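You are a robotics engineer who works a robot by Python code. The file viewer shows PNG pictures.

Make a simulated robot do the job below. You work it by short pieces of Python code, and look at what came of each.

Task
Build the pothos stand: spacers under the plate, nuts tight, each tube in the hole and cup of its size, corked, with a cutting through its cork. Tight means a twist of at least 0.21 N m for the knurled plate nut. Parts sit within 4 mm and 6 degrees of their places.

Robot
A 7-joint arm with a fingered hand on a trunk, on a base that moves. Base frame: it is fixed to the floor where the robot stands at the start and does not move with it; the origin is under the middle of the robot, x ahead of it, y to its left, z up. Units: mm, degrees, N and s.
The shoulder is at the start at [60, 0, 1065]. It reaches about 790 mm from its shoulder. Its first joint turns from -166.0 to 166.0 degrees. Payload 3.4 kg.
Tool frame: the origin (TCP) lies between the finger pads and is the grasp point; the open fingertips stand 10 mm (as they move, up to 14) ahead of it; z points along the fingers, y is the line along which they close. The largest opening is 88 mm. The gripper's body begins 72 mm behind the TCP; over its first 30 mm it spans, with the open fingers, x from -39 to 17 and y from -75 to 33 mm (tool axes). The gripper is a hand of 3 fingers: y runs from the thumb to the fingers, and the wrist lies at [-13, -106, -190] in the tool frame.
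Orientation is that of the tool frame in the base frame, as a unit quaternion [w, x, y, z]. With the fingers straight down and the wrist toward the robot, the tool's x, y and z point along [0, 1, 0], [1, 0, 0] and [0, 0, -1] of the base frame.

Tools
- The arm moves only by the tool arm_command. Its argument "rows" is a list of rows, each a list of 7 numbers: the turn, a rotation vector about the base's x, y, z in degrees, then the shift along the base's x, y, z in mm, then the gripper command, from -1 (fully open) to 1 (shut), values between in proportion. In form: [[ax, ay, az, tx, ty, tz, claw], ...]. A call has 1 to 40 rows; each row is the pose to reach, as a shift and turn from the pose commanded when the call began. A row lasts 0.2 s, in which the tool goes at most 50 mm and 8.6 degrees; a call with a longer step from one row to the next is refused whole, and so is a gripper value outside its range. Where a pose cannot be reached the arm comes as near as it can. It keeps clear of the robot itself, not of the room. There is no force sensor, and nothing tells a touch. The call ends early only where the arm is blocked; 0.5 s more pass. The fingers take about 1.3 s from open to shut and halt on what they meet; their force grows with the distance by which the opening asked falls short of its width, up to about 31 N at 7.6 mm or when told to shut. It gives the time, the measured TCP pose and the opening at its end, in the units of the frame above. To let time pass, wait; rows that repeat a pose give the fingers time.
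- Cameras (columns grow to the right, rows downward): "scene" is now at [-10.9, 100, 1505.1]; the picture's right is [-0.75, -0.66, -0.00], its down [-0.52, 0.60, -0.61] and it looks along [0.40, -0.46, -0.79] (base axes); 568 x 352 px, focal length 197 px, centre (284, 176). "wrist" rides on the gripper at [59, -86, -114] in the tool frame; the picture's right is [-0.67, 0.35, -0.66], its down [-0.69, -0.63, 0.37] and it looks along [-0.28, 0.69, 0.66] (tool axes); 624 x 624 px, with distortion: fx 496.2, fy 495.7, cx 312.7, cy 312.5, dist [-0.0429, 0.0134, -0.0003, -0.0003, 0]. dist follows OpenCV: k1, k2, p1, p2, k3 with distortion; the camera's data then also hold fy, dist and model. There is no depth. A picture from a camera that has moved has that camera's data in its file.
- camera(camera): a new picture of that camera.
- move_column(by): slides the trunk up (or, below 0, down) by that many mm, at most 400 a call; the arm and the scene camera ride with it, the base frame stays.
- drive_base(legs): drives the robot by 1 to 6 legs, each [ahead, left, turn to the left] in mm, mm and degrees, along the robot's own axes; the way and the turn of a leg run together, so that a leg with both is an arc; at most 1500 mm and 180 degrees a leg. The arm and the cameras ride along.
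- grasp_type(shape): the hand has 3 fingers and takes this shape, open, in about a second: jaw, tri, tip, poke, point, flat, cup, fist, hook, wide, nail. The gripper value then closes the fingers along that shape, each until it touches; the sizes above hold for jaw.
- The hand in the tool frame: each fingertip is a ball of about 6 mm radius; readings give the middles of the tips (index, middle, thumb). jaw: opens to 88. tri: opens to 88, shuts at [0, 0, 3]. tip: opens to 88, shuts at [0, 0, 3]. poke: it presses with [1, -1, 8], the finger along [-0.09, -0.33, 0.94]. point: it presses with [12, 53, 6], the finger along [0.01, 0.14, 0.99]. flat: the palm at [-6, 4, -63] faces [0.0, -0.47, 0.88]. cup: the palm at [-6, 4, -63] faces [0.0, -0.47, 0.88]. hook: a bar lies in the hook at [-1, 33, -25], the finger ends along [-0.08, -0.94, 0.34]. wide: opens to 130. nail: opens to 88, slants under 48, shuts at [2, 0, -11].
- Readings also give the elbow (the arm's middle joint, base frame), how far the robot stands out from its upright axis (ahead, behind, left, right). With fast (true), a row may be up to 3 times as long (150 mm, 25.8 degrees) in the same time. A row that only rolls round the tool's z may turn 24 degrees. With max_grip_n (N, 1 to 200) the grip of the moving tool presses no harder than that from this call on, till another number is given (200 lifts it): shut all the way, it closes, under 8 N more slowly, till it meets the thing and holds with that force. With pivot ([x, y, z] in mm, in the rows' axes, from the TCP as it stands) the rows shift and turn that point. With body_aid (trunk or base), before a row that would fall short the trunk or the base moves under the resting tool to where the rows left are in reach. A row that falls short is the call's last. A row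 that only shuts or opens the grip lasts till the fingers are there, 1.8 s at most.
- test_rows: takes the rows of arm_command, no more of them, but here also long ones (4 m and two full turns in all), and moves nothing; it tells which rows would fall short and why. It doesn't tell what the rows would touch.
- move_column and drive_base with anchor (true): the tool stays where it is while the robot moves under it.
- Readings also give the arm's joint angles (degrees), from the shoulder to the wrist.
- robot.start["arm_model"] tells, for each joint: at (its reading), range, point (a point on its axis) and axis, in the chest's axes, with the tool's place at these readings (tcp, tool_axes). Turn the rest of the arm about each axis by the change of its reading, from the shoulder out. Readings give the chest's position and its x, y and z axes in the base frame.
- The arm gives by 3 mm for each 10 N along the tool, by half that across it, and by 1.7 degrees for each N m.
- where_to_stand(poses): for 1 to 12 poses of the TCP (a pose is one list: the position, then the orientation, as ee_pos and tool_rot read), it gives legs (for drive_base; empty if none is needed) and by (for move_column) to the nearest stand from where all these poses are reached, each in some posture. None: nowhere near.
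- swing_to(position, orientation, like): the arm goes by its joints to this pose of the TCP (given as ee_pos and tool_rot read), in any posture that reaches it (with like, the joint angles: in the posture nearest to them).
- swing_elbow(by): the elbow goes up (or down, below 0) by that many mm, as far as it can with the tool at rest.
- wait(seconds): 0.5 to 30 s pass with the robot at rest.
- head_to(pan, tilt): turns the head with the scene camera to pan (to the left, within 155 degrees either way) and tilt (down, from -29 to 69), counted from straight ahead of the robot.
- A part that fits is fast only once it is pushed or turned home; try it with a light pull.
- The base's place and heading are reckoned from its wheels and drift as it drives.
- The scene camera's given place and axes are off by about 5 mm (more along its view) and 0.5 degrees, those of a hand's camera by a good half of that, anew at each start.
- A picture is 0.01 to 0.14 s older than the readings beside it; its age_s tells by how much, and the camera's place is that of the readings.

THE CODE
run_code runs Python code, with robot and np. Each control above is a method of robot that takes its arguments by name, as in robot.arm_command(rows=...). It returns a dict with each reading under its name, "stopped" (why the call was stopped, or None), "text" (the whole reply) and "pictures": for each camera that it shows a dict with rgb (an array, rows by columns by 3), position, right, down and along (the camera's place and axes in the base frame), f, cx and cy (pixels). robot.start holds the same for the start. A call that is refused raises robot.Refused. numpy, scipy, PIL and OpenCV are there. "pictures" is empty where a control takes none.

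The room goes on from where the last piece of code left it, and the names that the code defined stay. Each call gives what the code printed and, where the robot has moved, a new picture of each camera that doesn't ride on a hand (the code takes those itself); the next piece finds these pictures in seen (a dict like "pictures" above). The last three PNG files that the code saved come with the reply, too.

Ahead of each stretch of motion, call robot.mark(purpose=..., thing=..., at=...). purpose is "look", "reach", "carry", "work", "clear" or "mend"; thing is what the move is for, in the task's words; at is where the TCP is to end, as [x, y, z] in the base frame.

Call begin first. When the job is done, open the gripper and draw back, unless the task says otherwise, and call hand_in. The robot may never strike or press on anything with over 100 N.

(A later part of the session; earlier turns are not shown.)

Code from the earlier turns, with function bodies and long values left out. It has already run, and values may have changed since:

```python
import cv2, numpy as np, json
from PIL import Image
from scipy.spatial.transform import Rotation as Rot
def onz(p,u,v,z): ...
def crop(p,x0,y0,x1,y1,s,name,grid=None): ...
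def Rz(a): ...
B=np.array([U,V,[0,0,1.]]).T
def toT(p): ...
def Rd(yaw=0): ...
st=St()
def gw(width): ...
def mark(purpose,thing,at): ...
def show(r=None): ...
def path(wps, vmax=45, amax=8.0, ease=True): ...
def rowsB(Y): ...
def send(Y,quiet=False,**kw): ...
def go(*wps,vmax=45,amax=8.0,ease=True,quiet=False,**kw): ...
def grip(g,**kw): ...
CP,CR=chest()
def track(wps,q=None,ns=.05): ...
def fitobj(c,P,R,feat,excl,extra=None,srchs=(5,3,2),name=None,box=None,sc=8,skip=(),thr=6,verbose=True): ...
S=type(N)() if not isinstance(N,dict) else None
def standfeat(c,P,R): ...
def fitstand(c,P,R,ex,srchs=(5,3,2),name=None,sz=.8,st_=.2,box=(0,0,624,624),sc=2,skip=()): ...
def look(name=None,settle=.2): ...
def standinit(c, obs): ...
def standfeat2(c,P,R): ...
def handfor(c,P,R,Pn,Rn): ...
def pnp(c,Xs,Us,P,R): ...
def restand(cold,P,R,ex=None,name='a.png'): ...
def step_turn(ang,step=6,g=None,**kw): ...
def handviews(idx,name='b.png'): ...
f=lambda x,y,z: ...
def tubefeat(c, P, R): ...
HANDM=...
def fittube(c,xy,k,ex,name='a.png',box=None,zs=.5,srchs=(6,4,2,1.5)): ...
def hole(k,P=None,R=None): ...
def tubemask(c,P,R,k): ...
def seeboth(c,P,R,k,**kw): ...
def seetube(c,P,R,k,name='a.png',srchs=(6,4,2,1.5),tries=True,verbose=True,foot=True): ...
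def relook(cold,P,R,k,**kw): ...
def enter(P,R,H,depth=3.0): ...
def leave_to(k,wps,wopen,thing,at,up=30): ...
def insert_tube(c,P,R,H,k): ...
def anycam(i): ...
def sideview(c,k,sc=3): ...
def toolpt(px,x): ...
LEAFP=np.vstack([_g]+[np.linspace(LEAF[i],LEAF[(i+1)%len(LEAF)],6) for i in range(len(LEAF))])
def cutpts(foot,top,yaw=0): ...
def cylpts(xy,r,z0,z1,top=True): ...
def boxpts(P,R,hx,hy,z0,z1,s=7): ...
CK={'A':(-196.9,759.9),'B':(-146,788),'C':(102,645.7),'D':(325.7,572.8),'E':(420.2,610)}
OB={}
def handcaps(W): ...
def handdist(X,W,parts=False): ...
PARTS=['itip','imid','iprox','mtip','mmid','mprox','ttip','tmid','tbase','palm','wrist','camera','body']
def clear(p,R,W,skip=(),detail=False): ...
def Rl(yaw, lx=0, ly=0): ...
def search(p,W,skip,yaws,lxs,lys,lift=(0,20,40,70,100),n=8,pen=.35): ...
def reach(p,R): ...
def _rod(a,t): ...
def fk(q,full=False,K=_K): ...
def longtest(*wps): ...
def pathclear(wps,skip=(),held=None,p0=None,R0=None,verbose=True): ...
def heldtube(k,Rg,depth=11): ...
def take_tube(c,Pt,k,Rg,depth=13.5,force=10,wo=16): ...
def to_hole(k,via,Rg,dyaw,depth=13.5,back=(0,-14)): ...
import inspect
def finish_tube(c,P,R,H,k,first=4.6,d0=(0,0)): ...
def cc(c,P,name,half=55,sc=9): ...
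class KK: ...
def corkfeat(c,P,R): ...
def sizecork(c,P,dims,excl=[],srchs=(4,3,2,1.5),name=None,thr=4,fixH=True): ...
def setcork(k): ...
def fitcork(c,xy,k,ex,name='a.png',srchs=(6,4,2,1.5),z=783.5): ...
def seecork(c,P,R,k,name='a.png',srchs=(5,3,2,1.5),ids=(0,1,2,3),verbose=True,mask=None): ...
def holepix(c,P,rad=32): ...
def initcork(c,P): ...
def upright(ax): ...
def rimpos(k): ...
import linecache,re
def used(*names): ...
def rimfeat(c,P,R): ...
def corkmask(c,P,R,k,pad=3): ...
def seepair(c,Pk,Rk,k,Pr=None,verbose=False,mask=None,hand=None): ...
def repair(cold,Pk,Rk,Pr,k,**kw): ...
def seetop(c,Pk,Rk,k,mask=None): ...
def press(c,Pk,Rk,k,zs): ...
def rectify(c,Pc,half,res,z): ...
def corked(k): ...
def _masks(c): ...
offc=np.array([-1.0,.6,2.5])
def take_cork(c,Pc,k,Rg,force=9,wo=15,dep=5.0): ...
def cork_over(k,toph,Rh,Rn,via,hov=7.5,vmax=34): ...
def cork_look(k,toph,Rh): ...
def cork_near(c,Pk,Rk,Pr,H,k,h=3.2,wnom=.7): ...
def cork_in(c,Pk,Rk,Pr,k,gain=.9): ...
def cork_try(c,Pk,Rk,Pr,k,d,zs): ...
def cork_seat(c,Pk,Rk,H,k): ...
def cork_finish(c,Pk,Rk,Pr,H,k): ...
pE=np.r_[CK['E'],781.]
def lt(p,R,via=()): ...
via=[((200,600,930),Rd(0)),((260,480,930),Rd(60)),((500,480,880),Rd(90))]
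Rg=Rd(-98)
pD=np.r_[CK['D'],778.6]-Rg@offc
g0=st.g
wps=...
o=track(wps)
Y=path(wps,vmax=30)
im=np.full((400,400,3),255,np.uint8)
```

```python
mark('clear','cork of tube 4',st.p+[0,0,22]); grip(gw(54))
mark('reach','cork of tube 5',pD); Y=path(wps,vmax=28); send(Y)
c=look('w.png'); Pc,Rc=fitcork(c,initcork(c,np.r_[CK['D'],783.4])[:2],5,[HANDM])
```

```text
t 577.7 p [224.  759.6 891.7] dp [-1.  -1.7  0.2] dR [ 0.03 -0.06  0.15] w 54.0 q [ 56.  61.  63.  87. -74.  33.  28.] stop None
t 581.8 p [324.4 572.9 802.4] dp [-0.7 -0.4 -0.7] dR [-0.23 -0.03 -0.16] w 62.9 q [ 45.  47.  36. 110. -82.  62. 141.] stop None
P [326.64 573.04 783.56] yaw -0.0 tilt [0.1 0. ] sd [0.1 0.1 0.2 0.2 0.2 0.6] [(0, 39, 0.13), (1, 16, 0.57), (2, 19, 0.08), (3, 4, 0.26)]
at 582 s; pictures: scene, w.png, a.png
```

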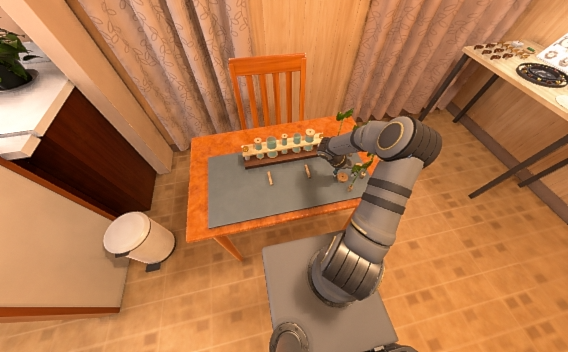

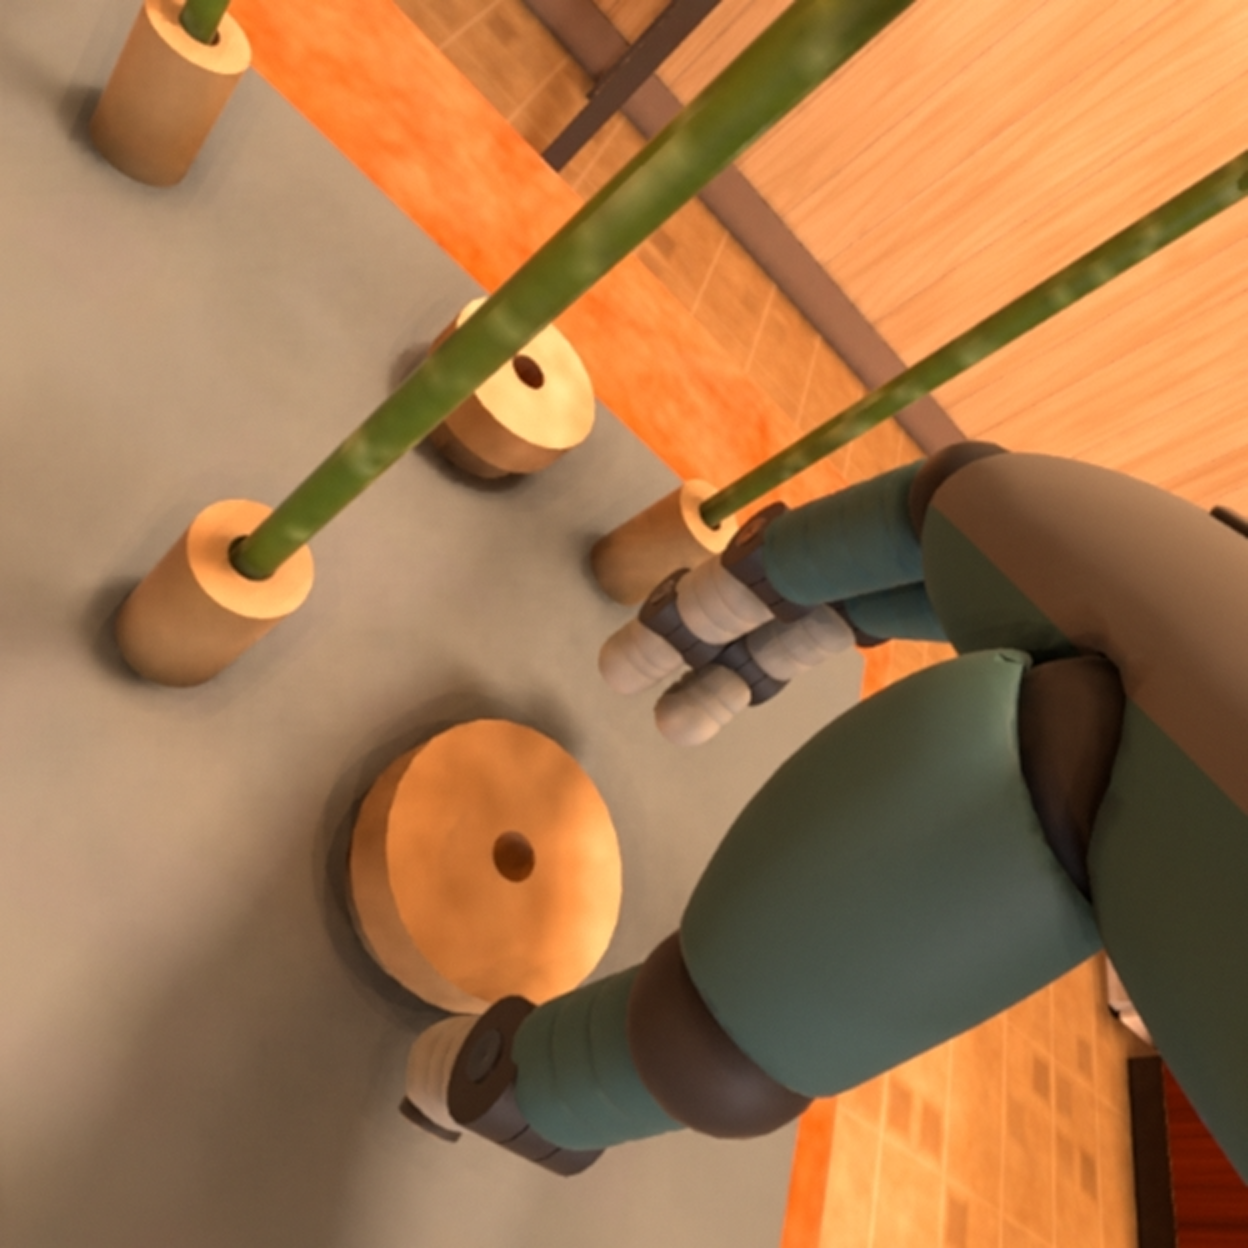

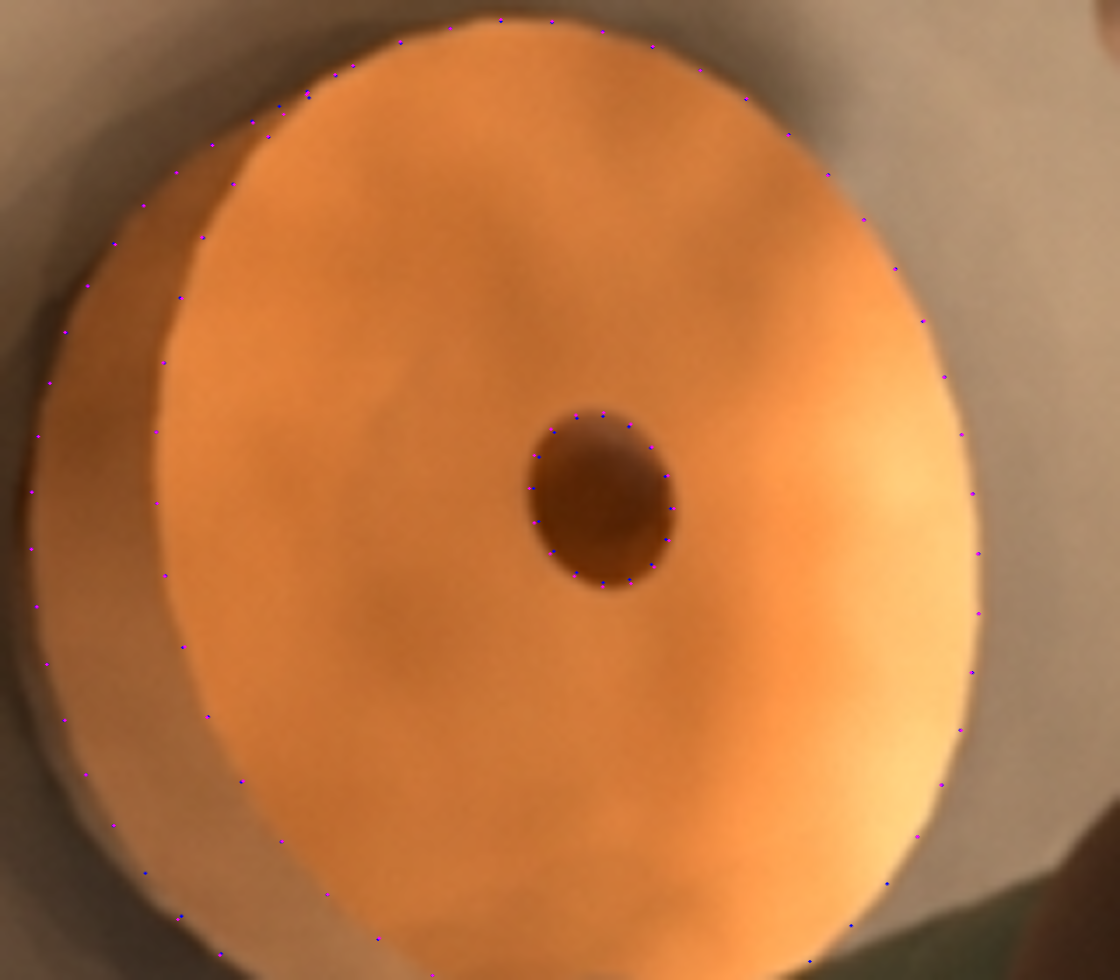

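```python
cD_pic=c['i']
HANDC=[(335,345),(345,285),(360,268),(445,232),(470,215),(624,250),(624,624),(440,548),(370,558),(320,555),(295,565),(212,520),(220,482),(245,467),(280,465),(336,462),(350,420),(368,402)]
ok,toph,Rh=take_cork(c,Pc,5,Rg)
if ok:
    p0=st.p.copy(); Y,t,ok=cork_over(5,toph,Rh,Rd(-15),[(p0+[-3,0,14],Rg),(p0+[-45,2,24],Rg),((225,580,825),Rd(-93)),((140,630,890),Rd(-60)),((70,715,932),Rd(-25))])
    if ok:
        del OB['cD']; mark('carry','cork of tube 5',t); send(Y); c,Pk,Rk,Pr,Rr,H=cork_look(5,toph,Rh)
```

```text
t 583.0 p [326.6 573.5 780.3] dp [ 0.5 -0.3 -0.8] dR [-0.21 -0.14 -0.16] w 61.8 q [ 45.  51.  35. 108. -85.  62. 143.] stop None
t 584.3 p [326.5 573.4 780.2] dp [ 0.4 -0.4 -0.9] dR [-0.21 -0.14 -0.16] w 39.9 q [ 45.  51.  35. 108. -85.  62. 143.] stop None
[[4.6, 25.6, 2.6], [-10.0, 25.7, 2.7], [1.2, -26.0, 1.8]]
P [327.3  571.92 784.36] yaw 0.0 tilt [ 0.4 -0.3] sd [0.2 0.1 0.3 0.2 0.3 0.6] [(0, 27, 0.15), (1, 16, 0.14), (2, 15, 0.11), (3, 4, 0.1)]
top in hand [-1.11  0.57 -2.99]
0.5377094115587693
hand (14.3, 'cut1', 'palm', [325.0, 574.0, 790.0]) | held (21.7, 'k2', [49.0, 764.0, 910.0])
16 every row is in reach
fingertips at the last pose, as now bent (base frame): [[710.0, -350.0, 907.0], [701.0, -362.0, 90
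t 588.1 p [ 50.4 763.3 908.8] dp [ 1.7 -0.5 -0.7] dR [-0.25 -0.05  0.2 ] w 39.7 q [ 27.  53.  57.  88. -88.  50.  77.] stop None
[[5.2, 24.9, 4.0], [-10.0, 25.7, 2.7], [0.4, -25.5, 2.3]]
pic 209 top in hand [-1.44  0.68 -2.77] plug-rim [ 4.9  -1.26  6.51] cork tilt [-0.1  0.1] tube tilt [-0.   0.9] rim-hole [-0.12  1.01 36.46] top over plate 63.17 dev [ 1.4  0.2  0.1 -0.   0.   0.2]
at 588 s; pictures: scene, b.png, w.png, a.png
```

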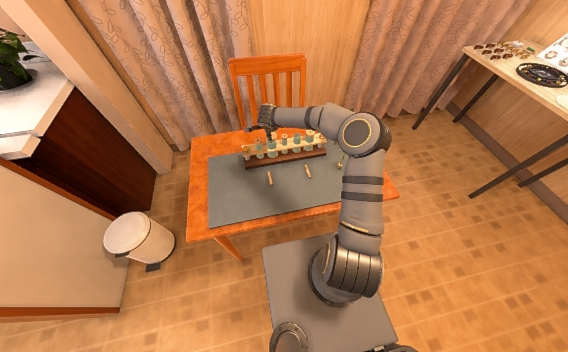

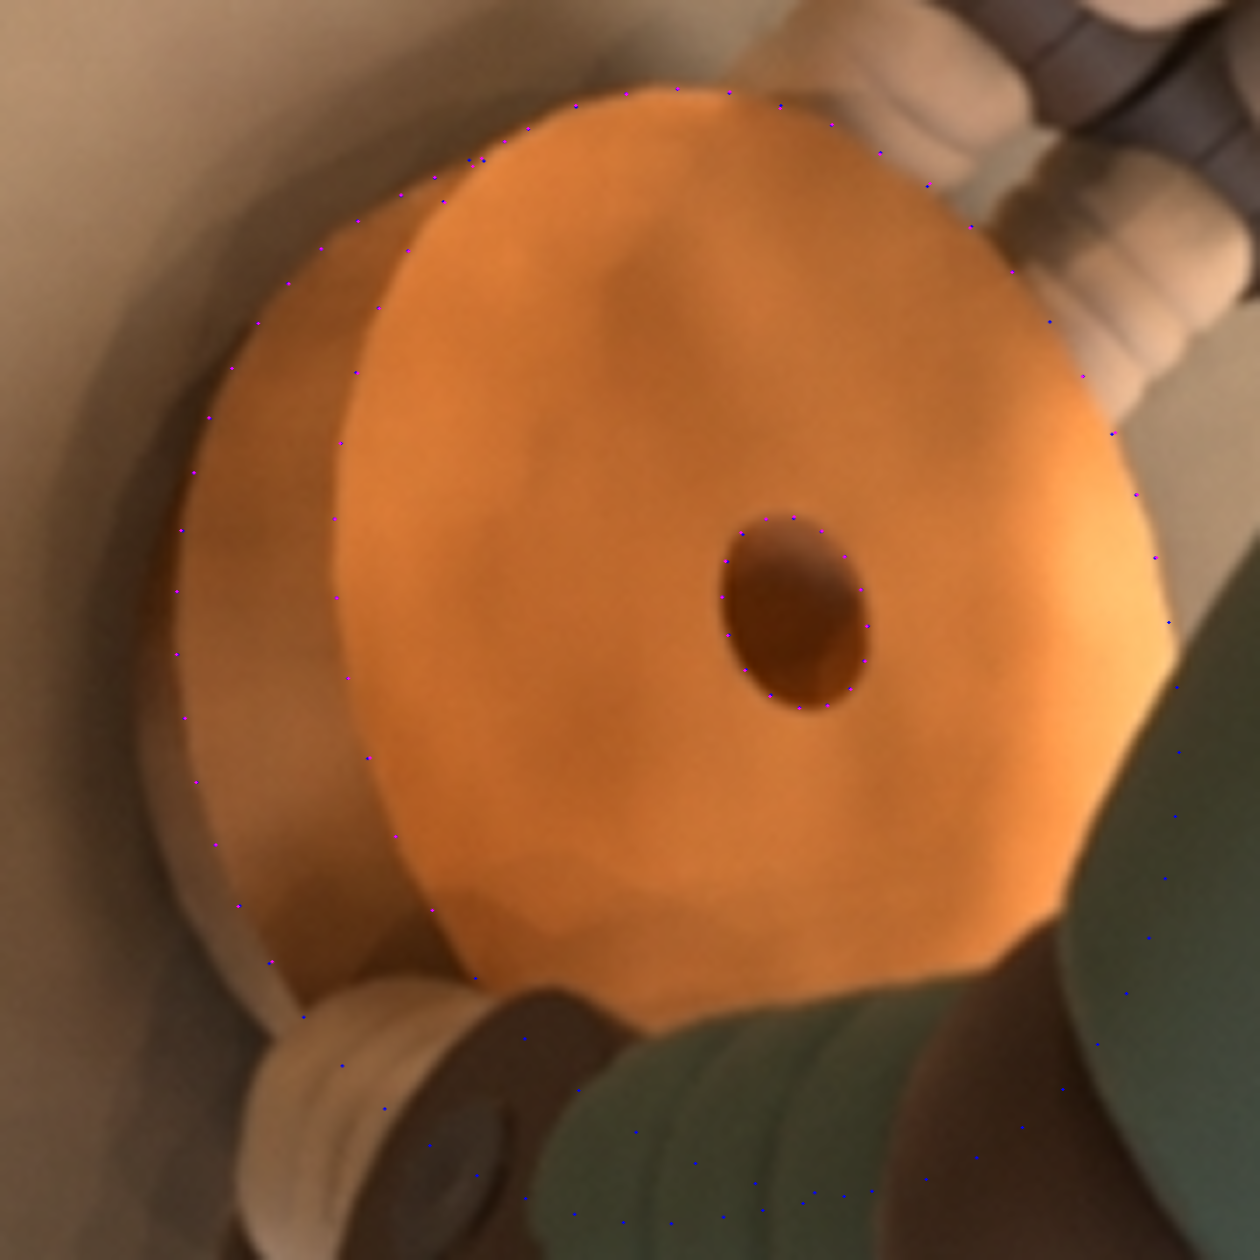

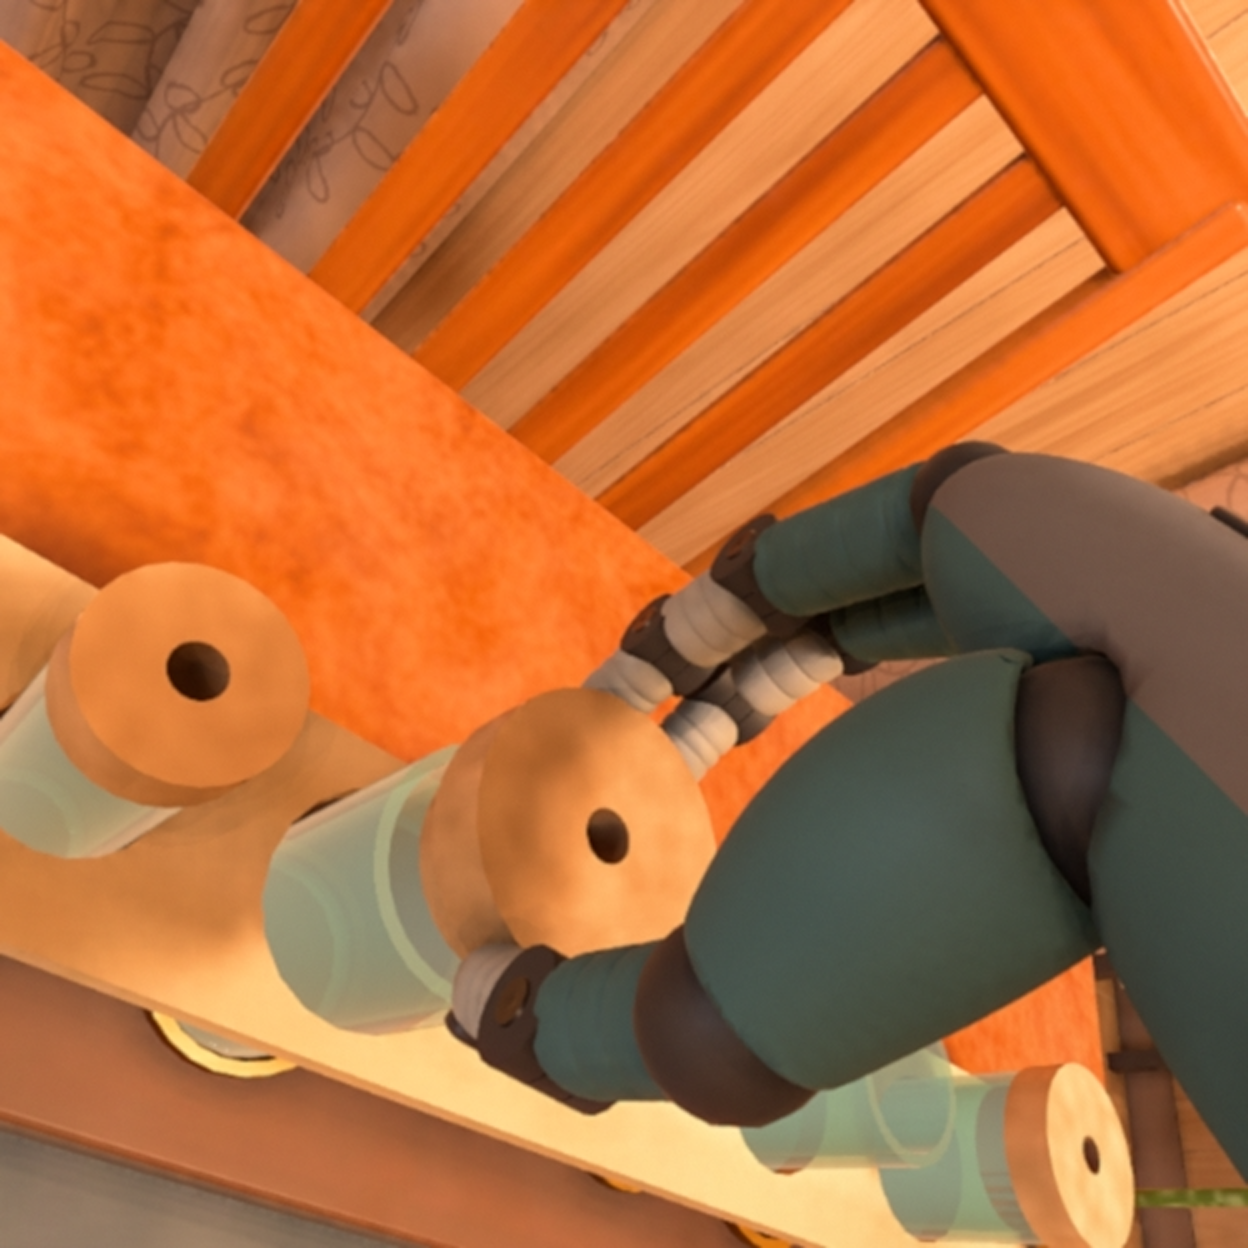

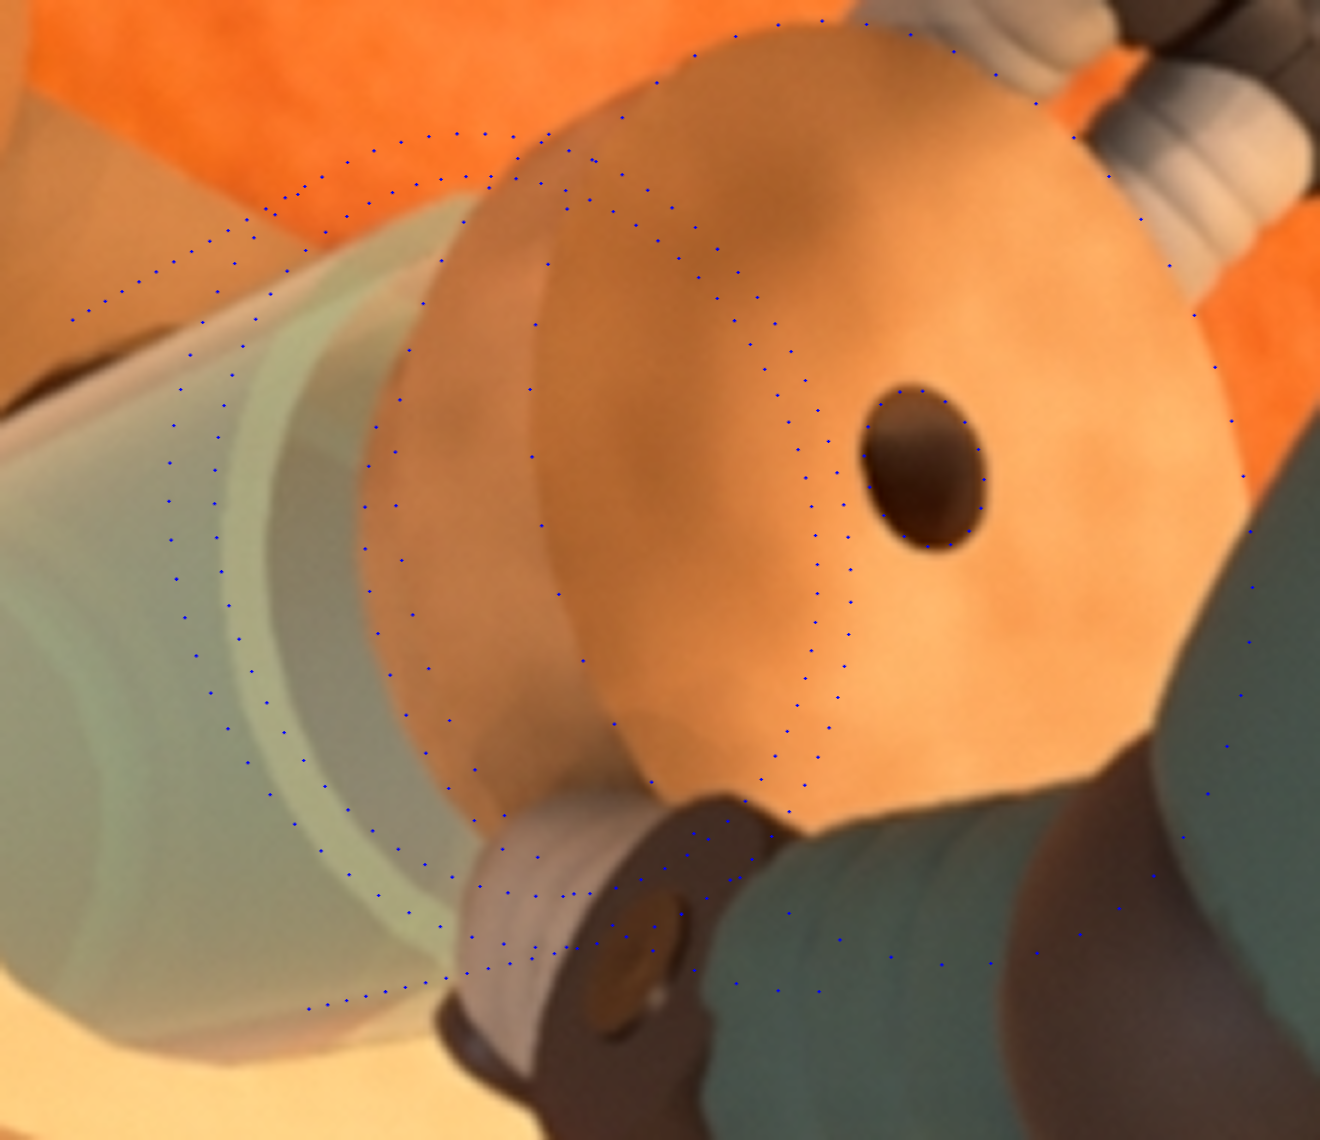

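```python
def fitstand2(c,ex,srchs=(4,2.5,2),name=None,sxy=.7,verbose=False):
    return fitobj(c,S.P,S.R,standfeat,ex,extra=lambda P_,R_:np.r_[np.degrees(R_[:2,2])/.2,(P_[2]-848.5)/.7,(P_-S.P)[:2]/[sxy*.6,sxy],np.degrees(Rot.from_matrix(S.R.T@R_).as_rotvec()[2])/.3],srchs=srchs,name=name,box=(0,0,624,624),sc=2,verbose=verbose)
src=inspect.getsource(seepair).replace("quiet(fitstand,c,S.P,S.R,[HANDG,mask]+cm+S.masks(c),srchs=(5,3,2))","fitstand2(c,[HANDG,mask]+cm+S.masks(c))").replace("(q-H)[:2]/.5","(q-H)[:2]/.8"); exec(src); SRC={'seepair':src}
src=inspect.getsource(seetop).replace("quiet(fitstand,c,S.P,S.R,[HANDG,mask]+cm+S.masks(c),srchs=(5,3,2))","fitstand2(c,[HANDG,mask]+cm+S.masks(c))"); exec(src); SRC['seetop']=src
Pk,Rk,Pr,Rr,H=seepair(c,Pk,Rk,5,verbose=True); print(H-hole(5))
```

```text
P [ 51.46 763.89 912.06] yaw 83.1 tilt [-0.1  0.2] sd [0.2 0.2 0.3 0.3 0.2 0.6] [(0, 26, 0.14), (1, 16, 0.15), (2, 11, 0.19), (3, 4, 0.31)]
P [ 50.43 763.55 885.17] yaw -0.0 tilt [-0.2 -0. ] sd [0.1 0.1 0.2 0.3 0.3 0.6] [(0, 24, 0.11), (1, 22, 0.09), (2, 17, 0.12)]
pic 209 top in hand [-1.41  0.65 -2.81] plug-rim [1.05 0.28 6.69] cork tilt [-0.1  0.2] tube tilt [-0.2 -0. ] rim-hole [ 0.53 -0.55 36.41] top over plate 63.3 dev [ 1.4  0.2  0.1 -0.   0.   0.2]
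[0.00281141 0.08904598 0.46118973]
at 588 s; pictures: a.png
```

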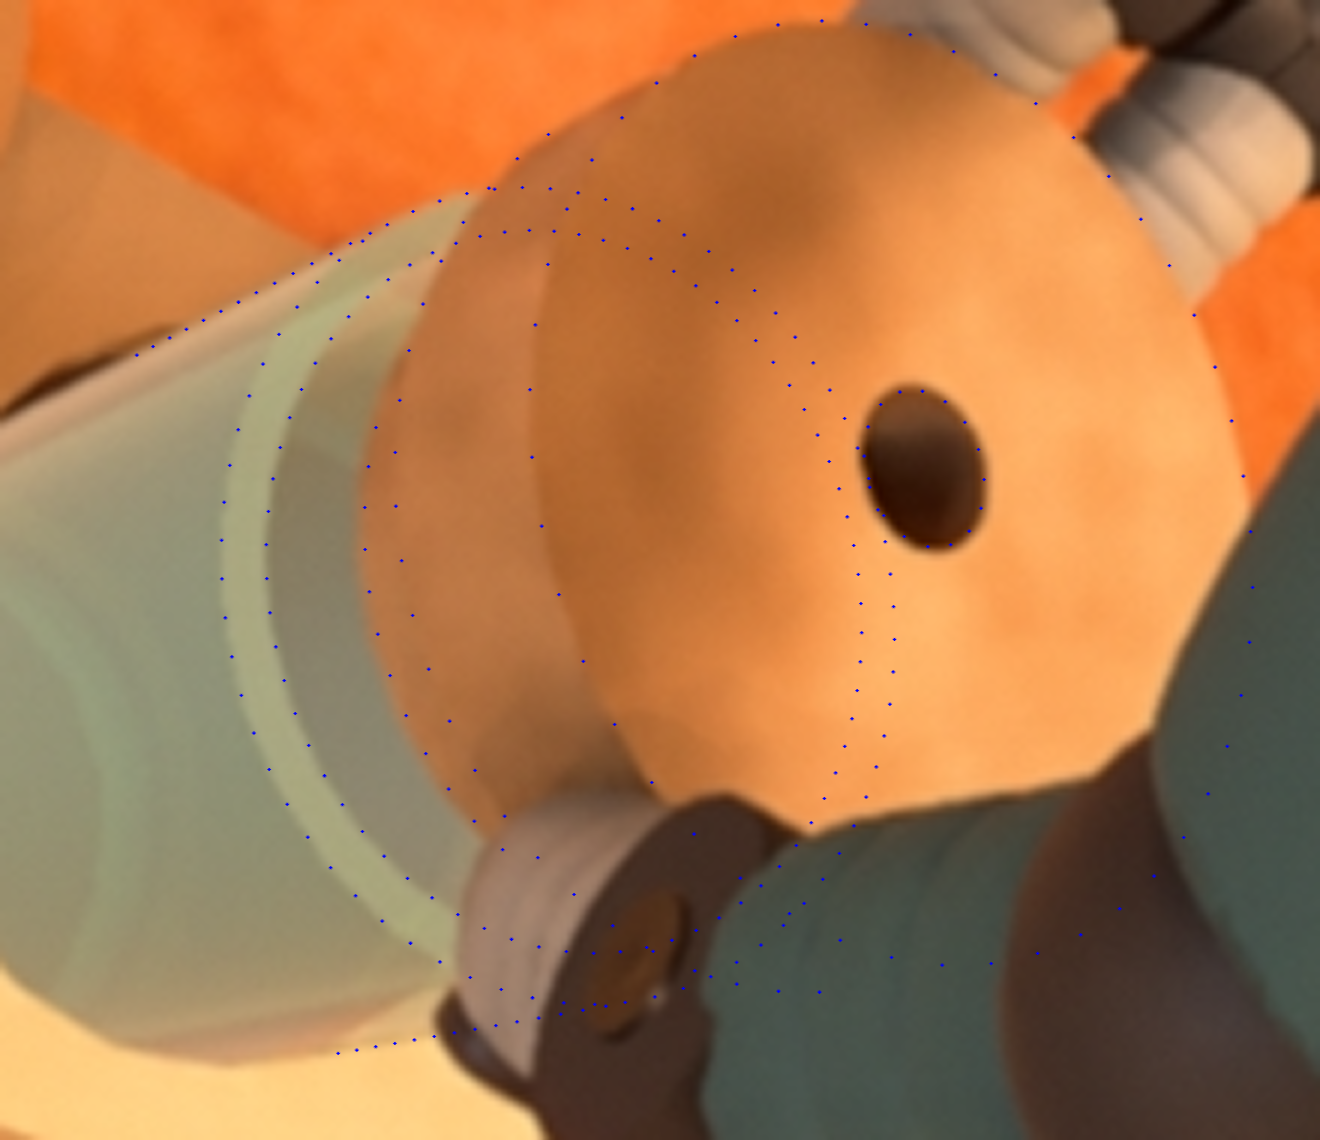

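```python
ok,c,Pk,Rk,Pr,H=cork_finish(c,Pk,Rk,Pr,H,5); print(ok)
```

```text
hole in command space [-1.24  0.21  0.72]
t 589.1 p [ 48.7 762.9 904.7] dp [ 0.3 -0.1 -1.4] dR [-0.33 -0.18  0.04] w 39.7 q [ 27.  53.  57.  89. -89.  49.  78.] stop None
pic 210 top in hand [-1.46  0.69 -2.74] plug-rim [-0.03 -0.77  2.61] cork tilt [-0.  0.] tube tilt [-0.3 -0.2] rim-hole [ 0.08 -0.56 36.41] top over plate 59.22 dev [-0.5 -0.9 -0.4 -0.2  0.   0.2]
t 590.1 p [ 48.4 763.8 900.8] dp [-0.1  0.1 -0.4] dR [-0.34 -0.02  0.3 ] w 39.7 q [ 26.  54.  56.  88. -89.  49.  78.] stop None
pic 211 top in hand [-1.45  0.65 -2.78] plug-rim [-0.32  0.66 -1.83] cork tilt [-0.1 -0.1] tube tilt [-0.   0.1] rim-hole [ 0.65 -0.62 36.39] top over plate 54.76 dev [ 0.4  1.  -0.2 -0.2 -0.1  0.2]
t 590.9 p [ 47.8 762.6 892.4] dp [-1.  -1.5  0.6] dR [-0.25 -0.09  0.3 ] w 39.7 q [ 26.  54.  55.  88. -90.  48.  79.] stop None
[[5.2, 24.9, 4.0], [-10.0, 25.7, 2.7], [0.4, -25.5, 2.3]]
pic 212 top in hand [-1.55  0.74 -2.85] cork tilt [-0.1  0.1] top-hole [ 0.81  1.09 47.27] dev [ 0.9  0.8  2.7 -0.1 -0.1  0.2] stand [107.5 762.1 848.6]
True
at 591 s; pictures: scene, b.png, a.png
```

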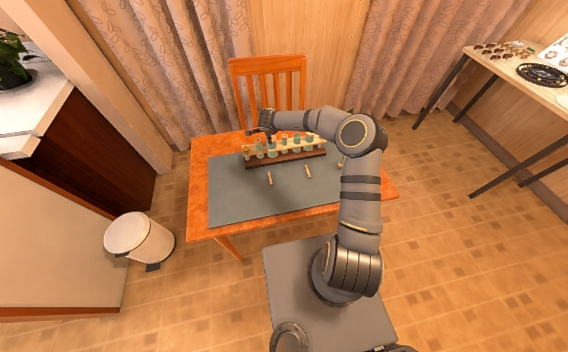

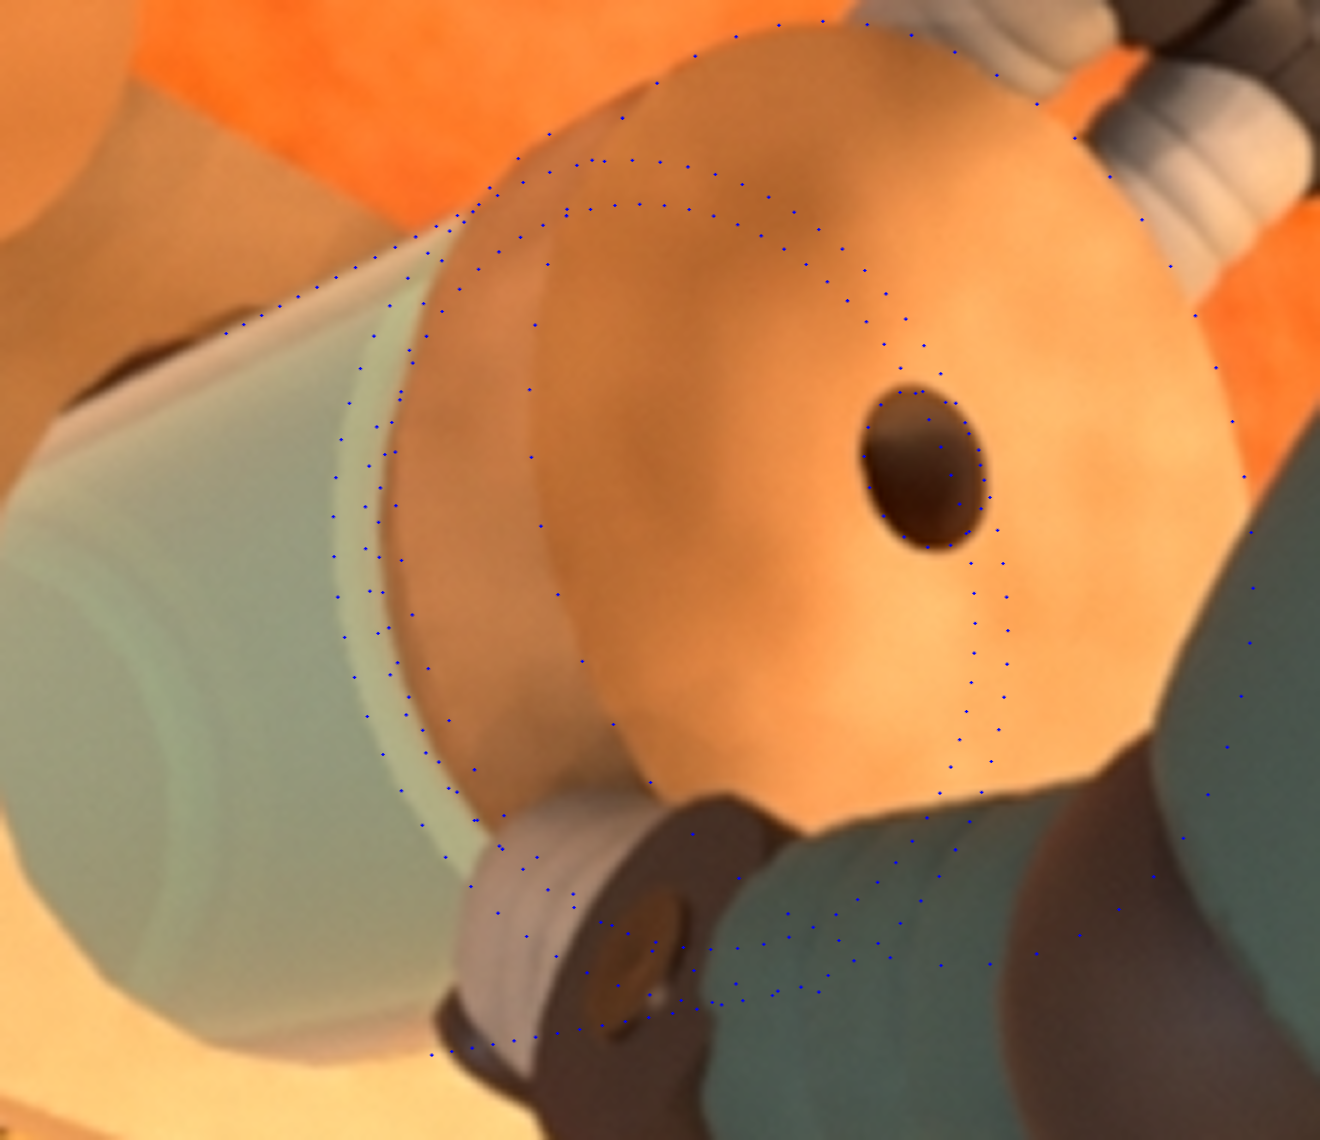

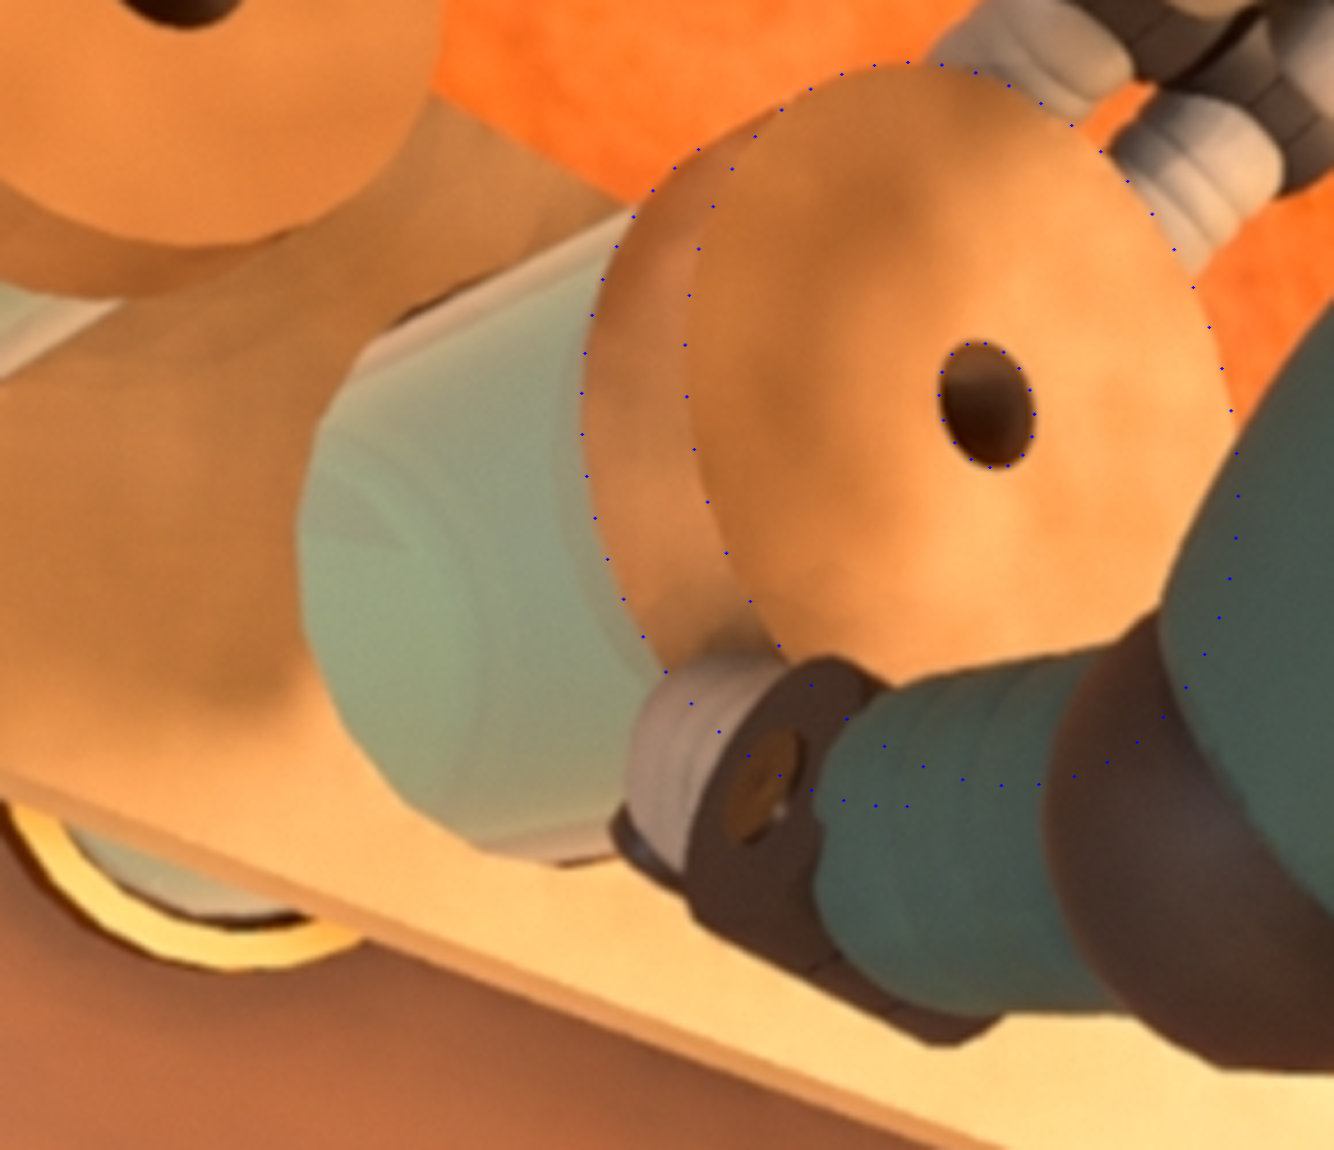

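```python
corked(5)
print(B if not hasattr(B,'__dict__') else vars(B))
sc_=toT(seen['scene'])
print(onz(sc_,243,261,0),onz(sc_,187,240,760),onz(sc_,399,197,760),onz(sc_,262,247,300))
crop(seen['scene'],170,150,430,352,5,'a.png',20)
```

```text
[[-0.38399326  0.92333589  0.        ]
 [-0.92333589 -0.38399326  0.        ]
 [ 0.          0.          1.        ]]
[-243.51375947  503.74510039    0.        ] [-326.8995003   449.88604984  760.        ] [539.14731981 436.24244306 760.        ] [-81.52673387 487.63446412 300.        ]
at 591 s; pictures: a.png
```

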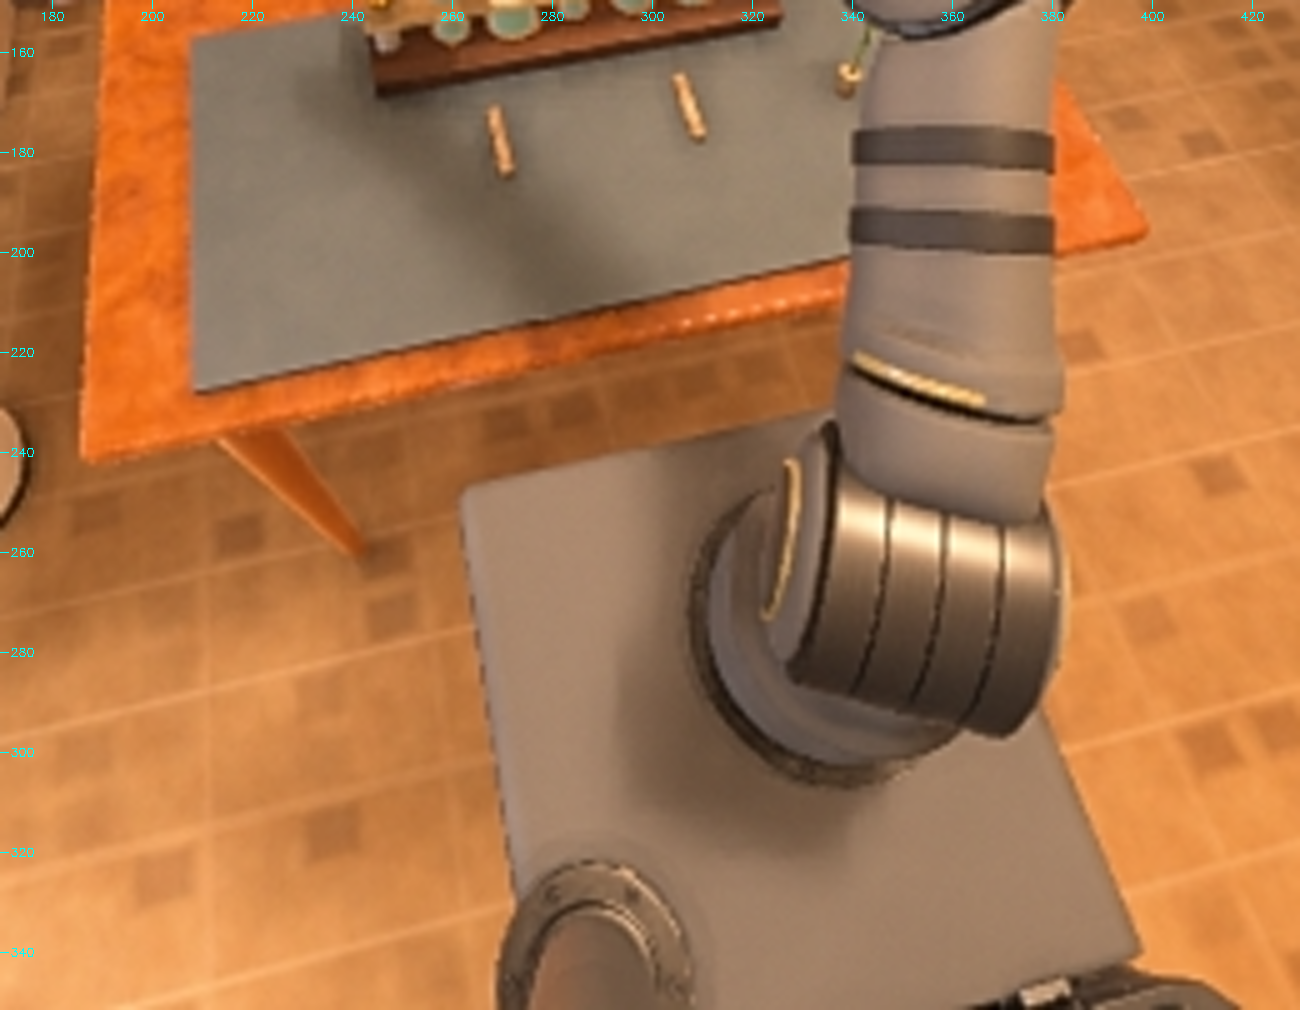

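```python
mark('clear','cork of tube 5',st.p+[0,0,36]); grip(gw(58)); go((st.p+[0,0,36],st.R,gw(54)),vmax=20)
r0=st.r; cb=look(); Pb,Rb=fitstand2(cb,[HANDM]+S.masks(cb),verbose=True,sxy=2)
mark('reach','cork of tube 3',[421,608,781])
r=robot.drive_base(legs=[[0,-90,0]]); print(r['text'])
def basepose(r):
    x,y,h=r['robot x, y, heading']; return B.T@np.array([x,y,0.]),Rz(h)
a0,A0=basepose(r0); a1,A1=basepose(r); dR=A1@A0.T
st.p=a1+dR@(st.p-a0); st.R=dR@st.R; st.r=r; CP=a1+dR@(CP-a0); CR=dR@CR; show()
c=look('w.png'); Ps,Rs=fitstand(c,S.P,S.R,[HANDM]+S.masks(c),srchs=(9,6,4,2),name='a.png')
```

```text
t 592.2 p [ 47.5 763.4 891.9] dp [-1.3 -0.7  0.1] dR [-0.34 -0.02  0.3 ] w 56.0 q [ 26.  55.  55.  88. -90.  48.  79.] stop None
t 593.3 p [ 48.7 764.  925.8] dp [-0.1 -0.1 -2. ] dR [-0.33 -0.18  0.15] w 53.5 q [ 27.  51.  58.  88. -85.  50.  74.] stop None
P [108.17 762.8  849.51] yaw -0.9 tilt [ 0.1 -0. ] sd [0.4 0.1 0.4 0.2 0.2 0. ] [(8, 14, 0.07), (5, 2, 0.19), (6, 8, 0.13), (7, 16, 0.06)]
clock: 594.5
ee_pos: [651.6, -418.5, 927.1]
tool_rot: [0.005, 0.896, 0.443, -0.002]
grip_width: 53.5
shape: jaw
fingertips: [[4.6, 33.4, 3.5], [-8.4, 33.0, 2.5], [0.0, -33.3, 2.4]]
joint angles: [27.1, 51.1, 57.8, 87.5, -85.1, 50.3, 74.4]
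elbow: [267.7, -421.8, 1214.7]
trunk travel left (down, up): [-538.0, 52.0]
robot x, y, heading: [55.4, -247.2, -23.2]
stands out: [672.0, 270.0, 267.0, 267.0]
chest position: [53.8, -249.1, 1064.5]
chest axes: [[0.917, -0.3989, 0.0], [0.3989, 0.917, -0.0014], [0.0006, 0.0013, 1.0]]
head pan, tilt: [-11.9, 55.9]
t 594.5 p [136.2 762.3 927.1] dp [ 2.5  0.6 -0.7] dR [-0.33 -0.18 -0.  ] w 53.5 q [ 27.  51.  58.  88. -85.  50.  74.] stop None
P [106.6  763.11 849.73] yaw -0.9 tilt [-0.1 -0.1] sd [0.8 0.1 0.3 0.2 0.2 0. ] [(8, 21, 0.05), (9, 3, 0.06), (6, 11, 0.15), (7, 19, 0.03)]
at 595 s; pictures: scene, w.png, a.png
```

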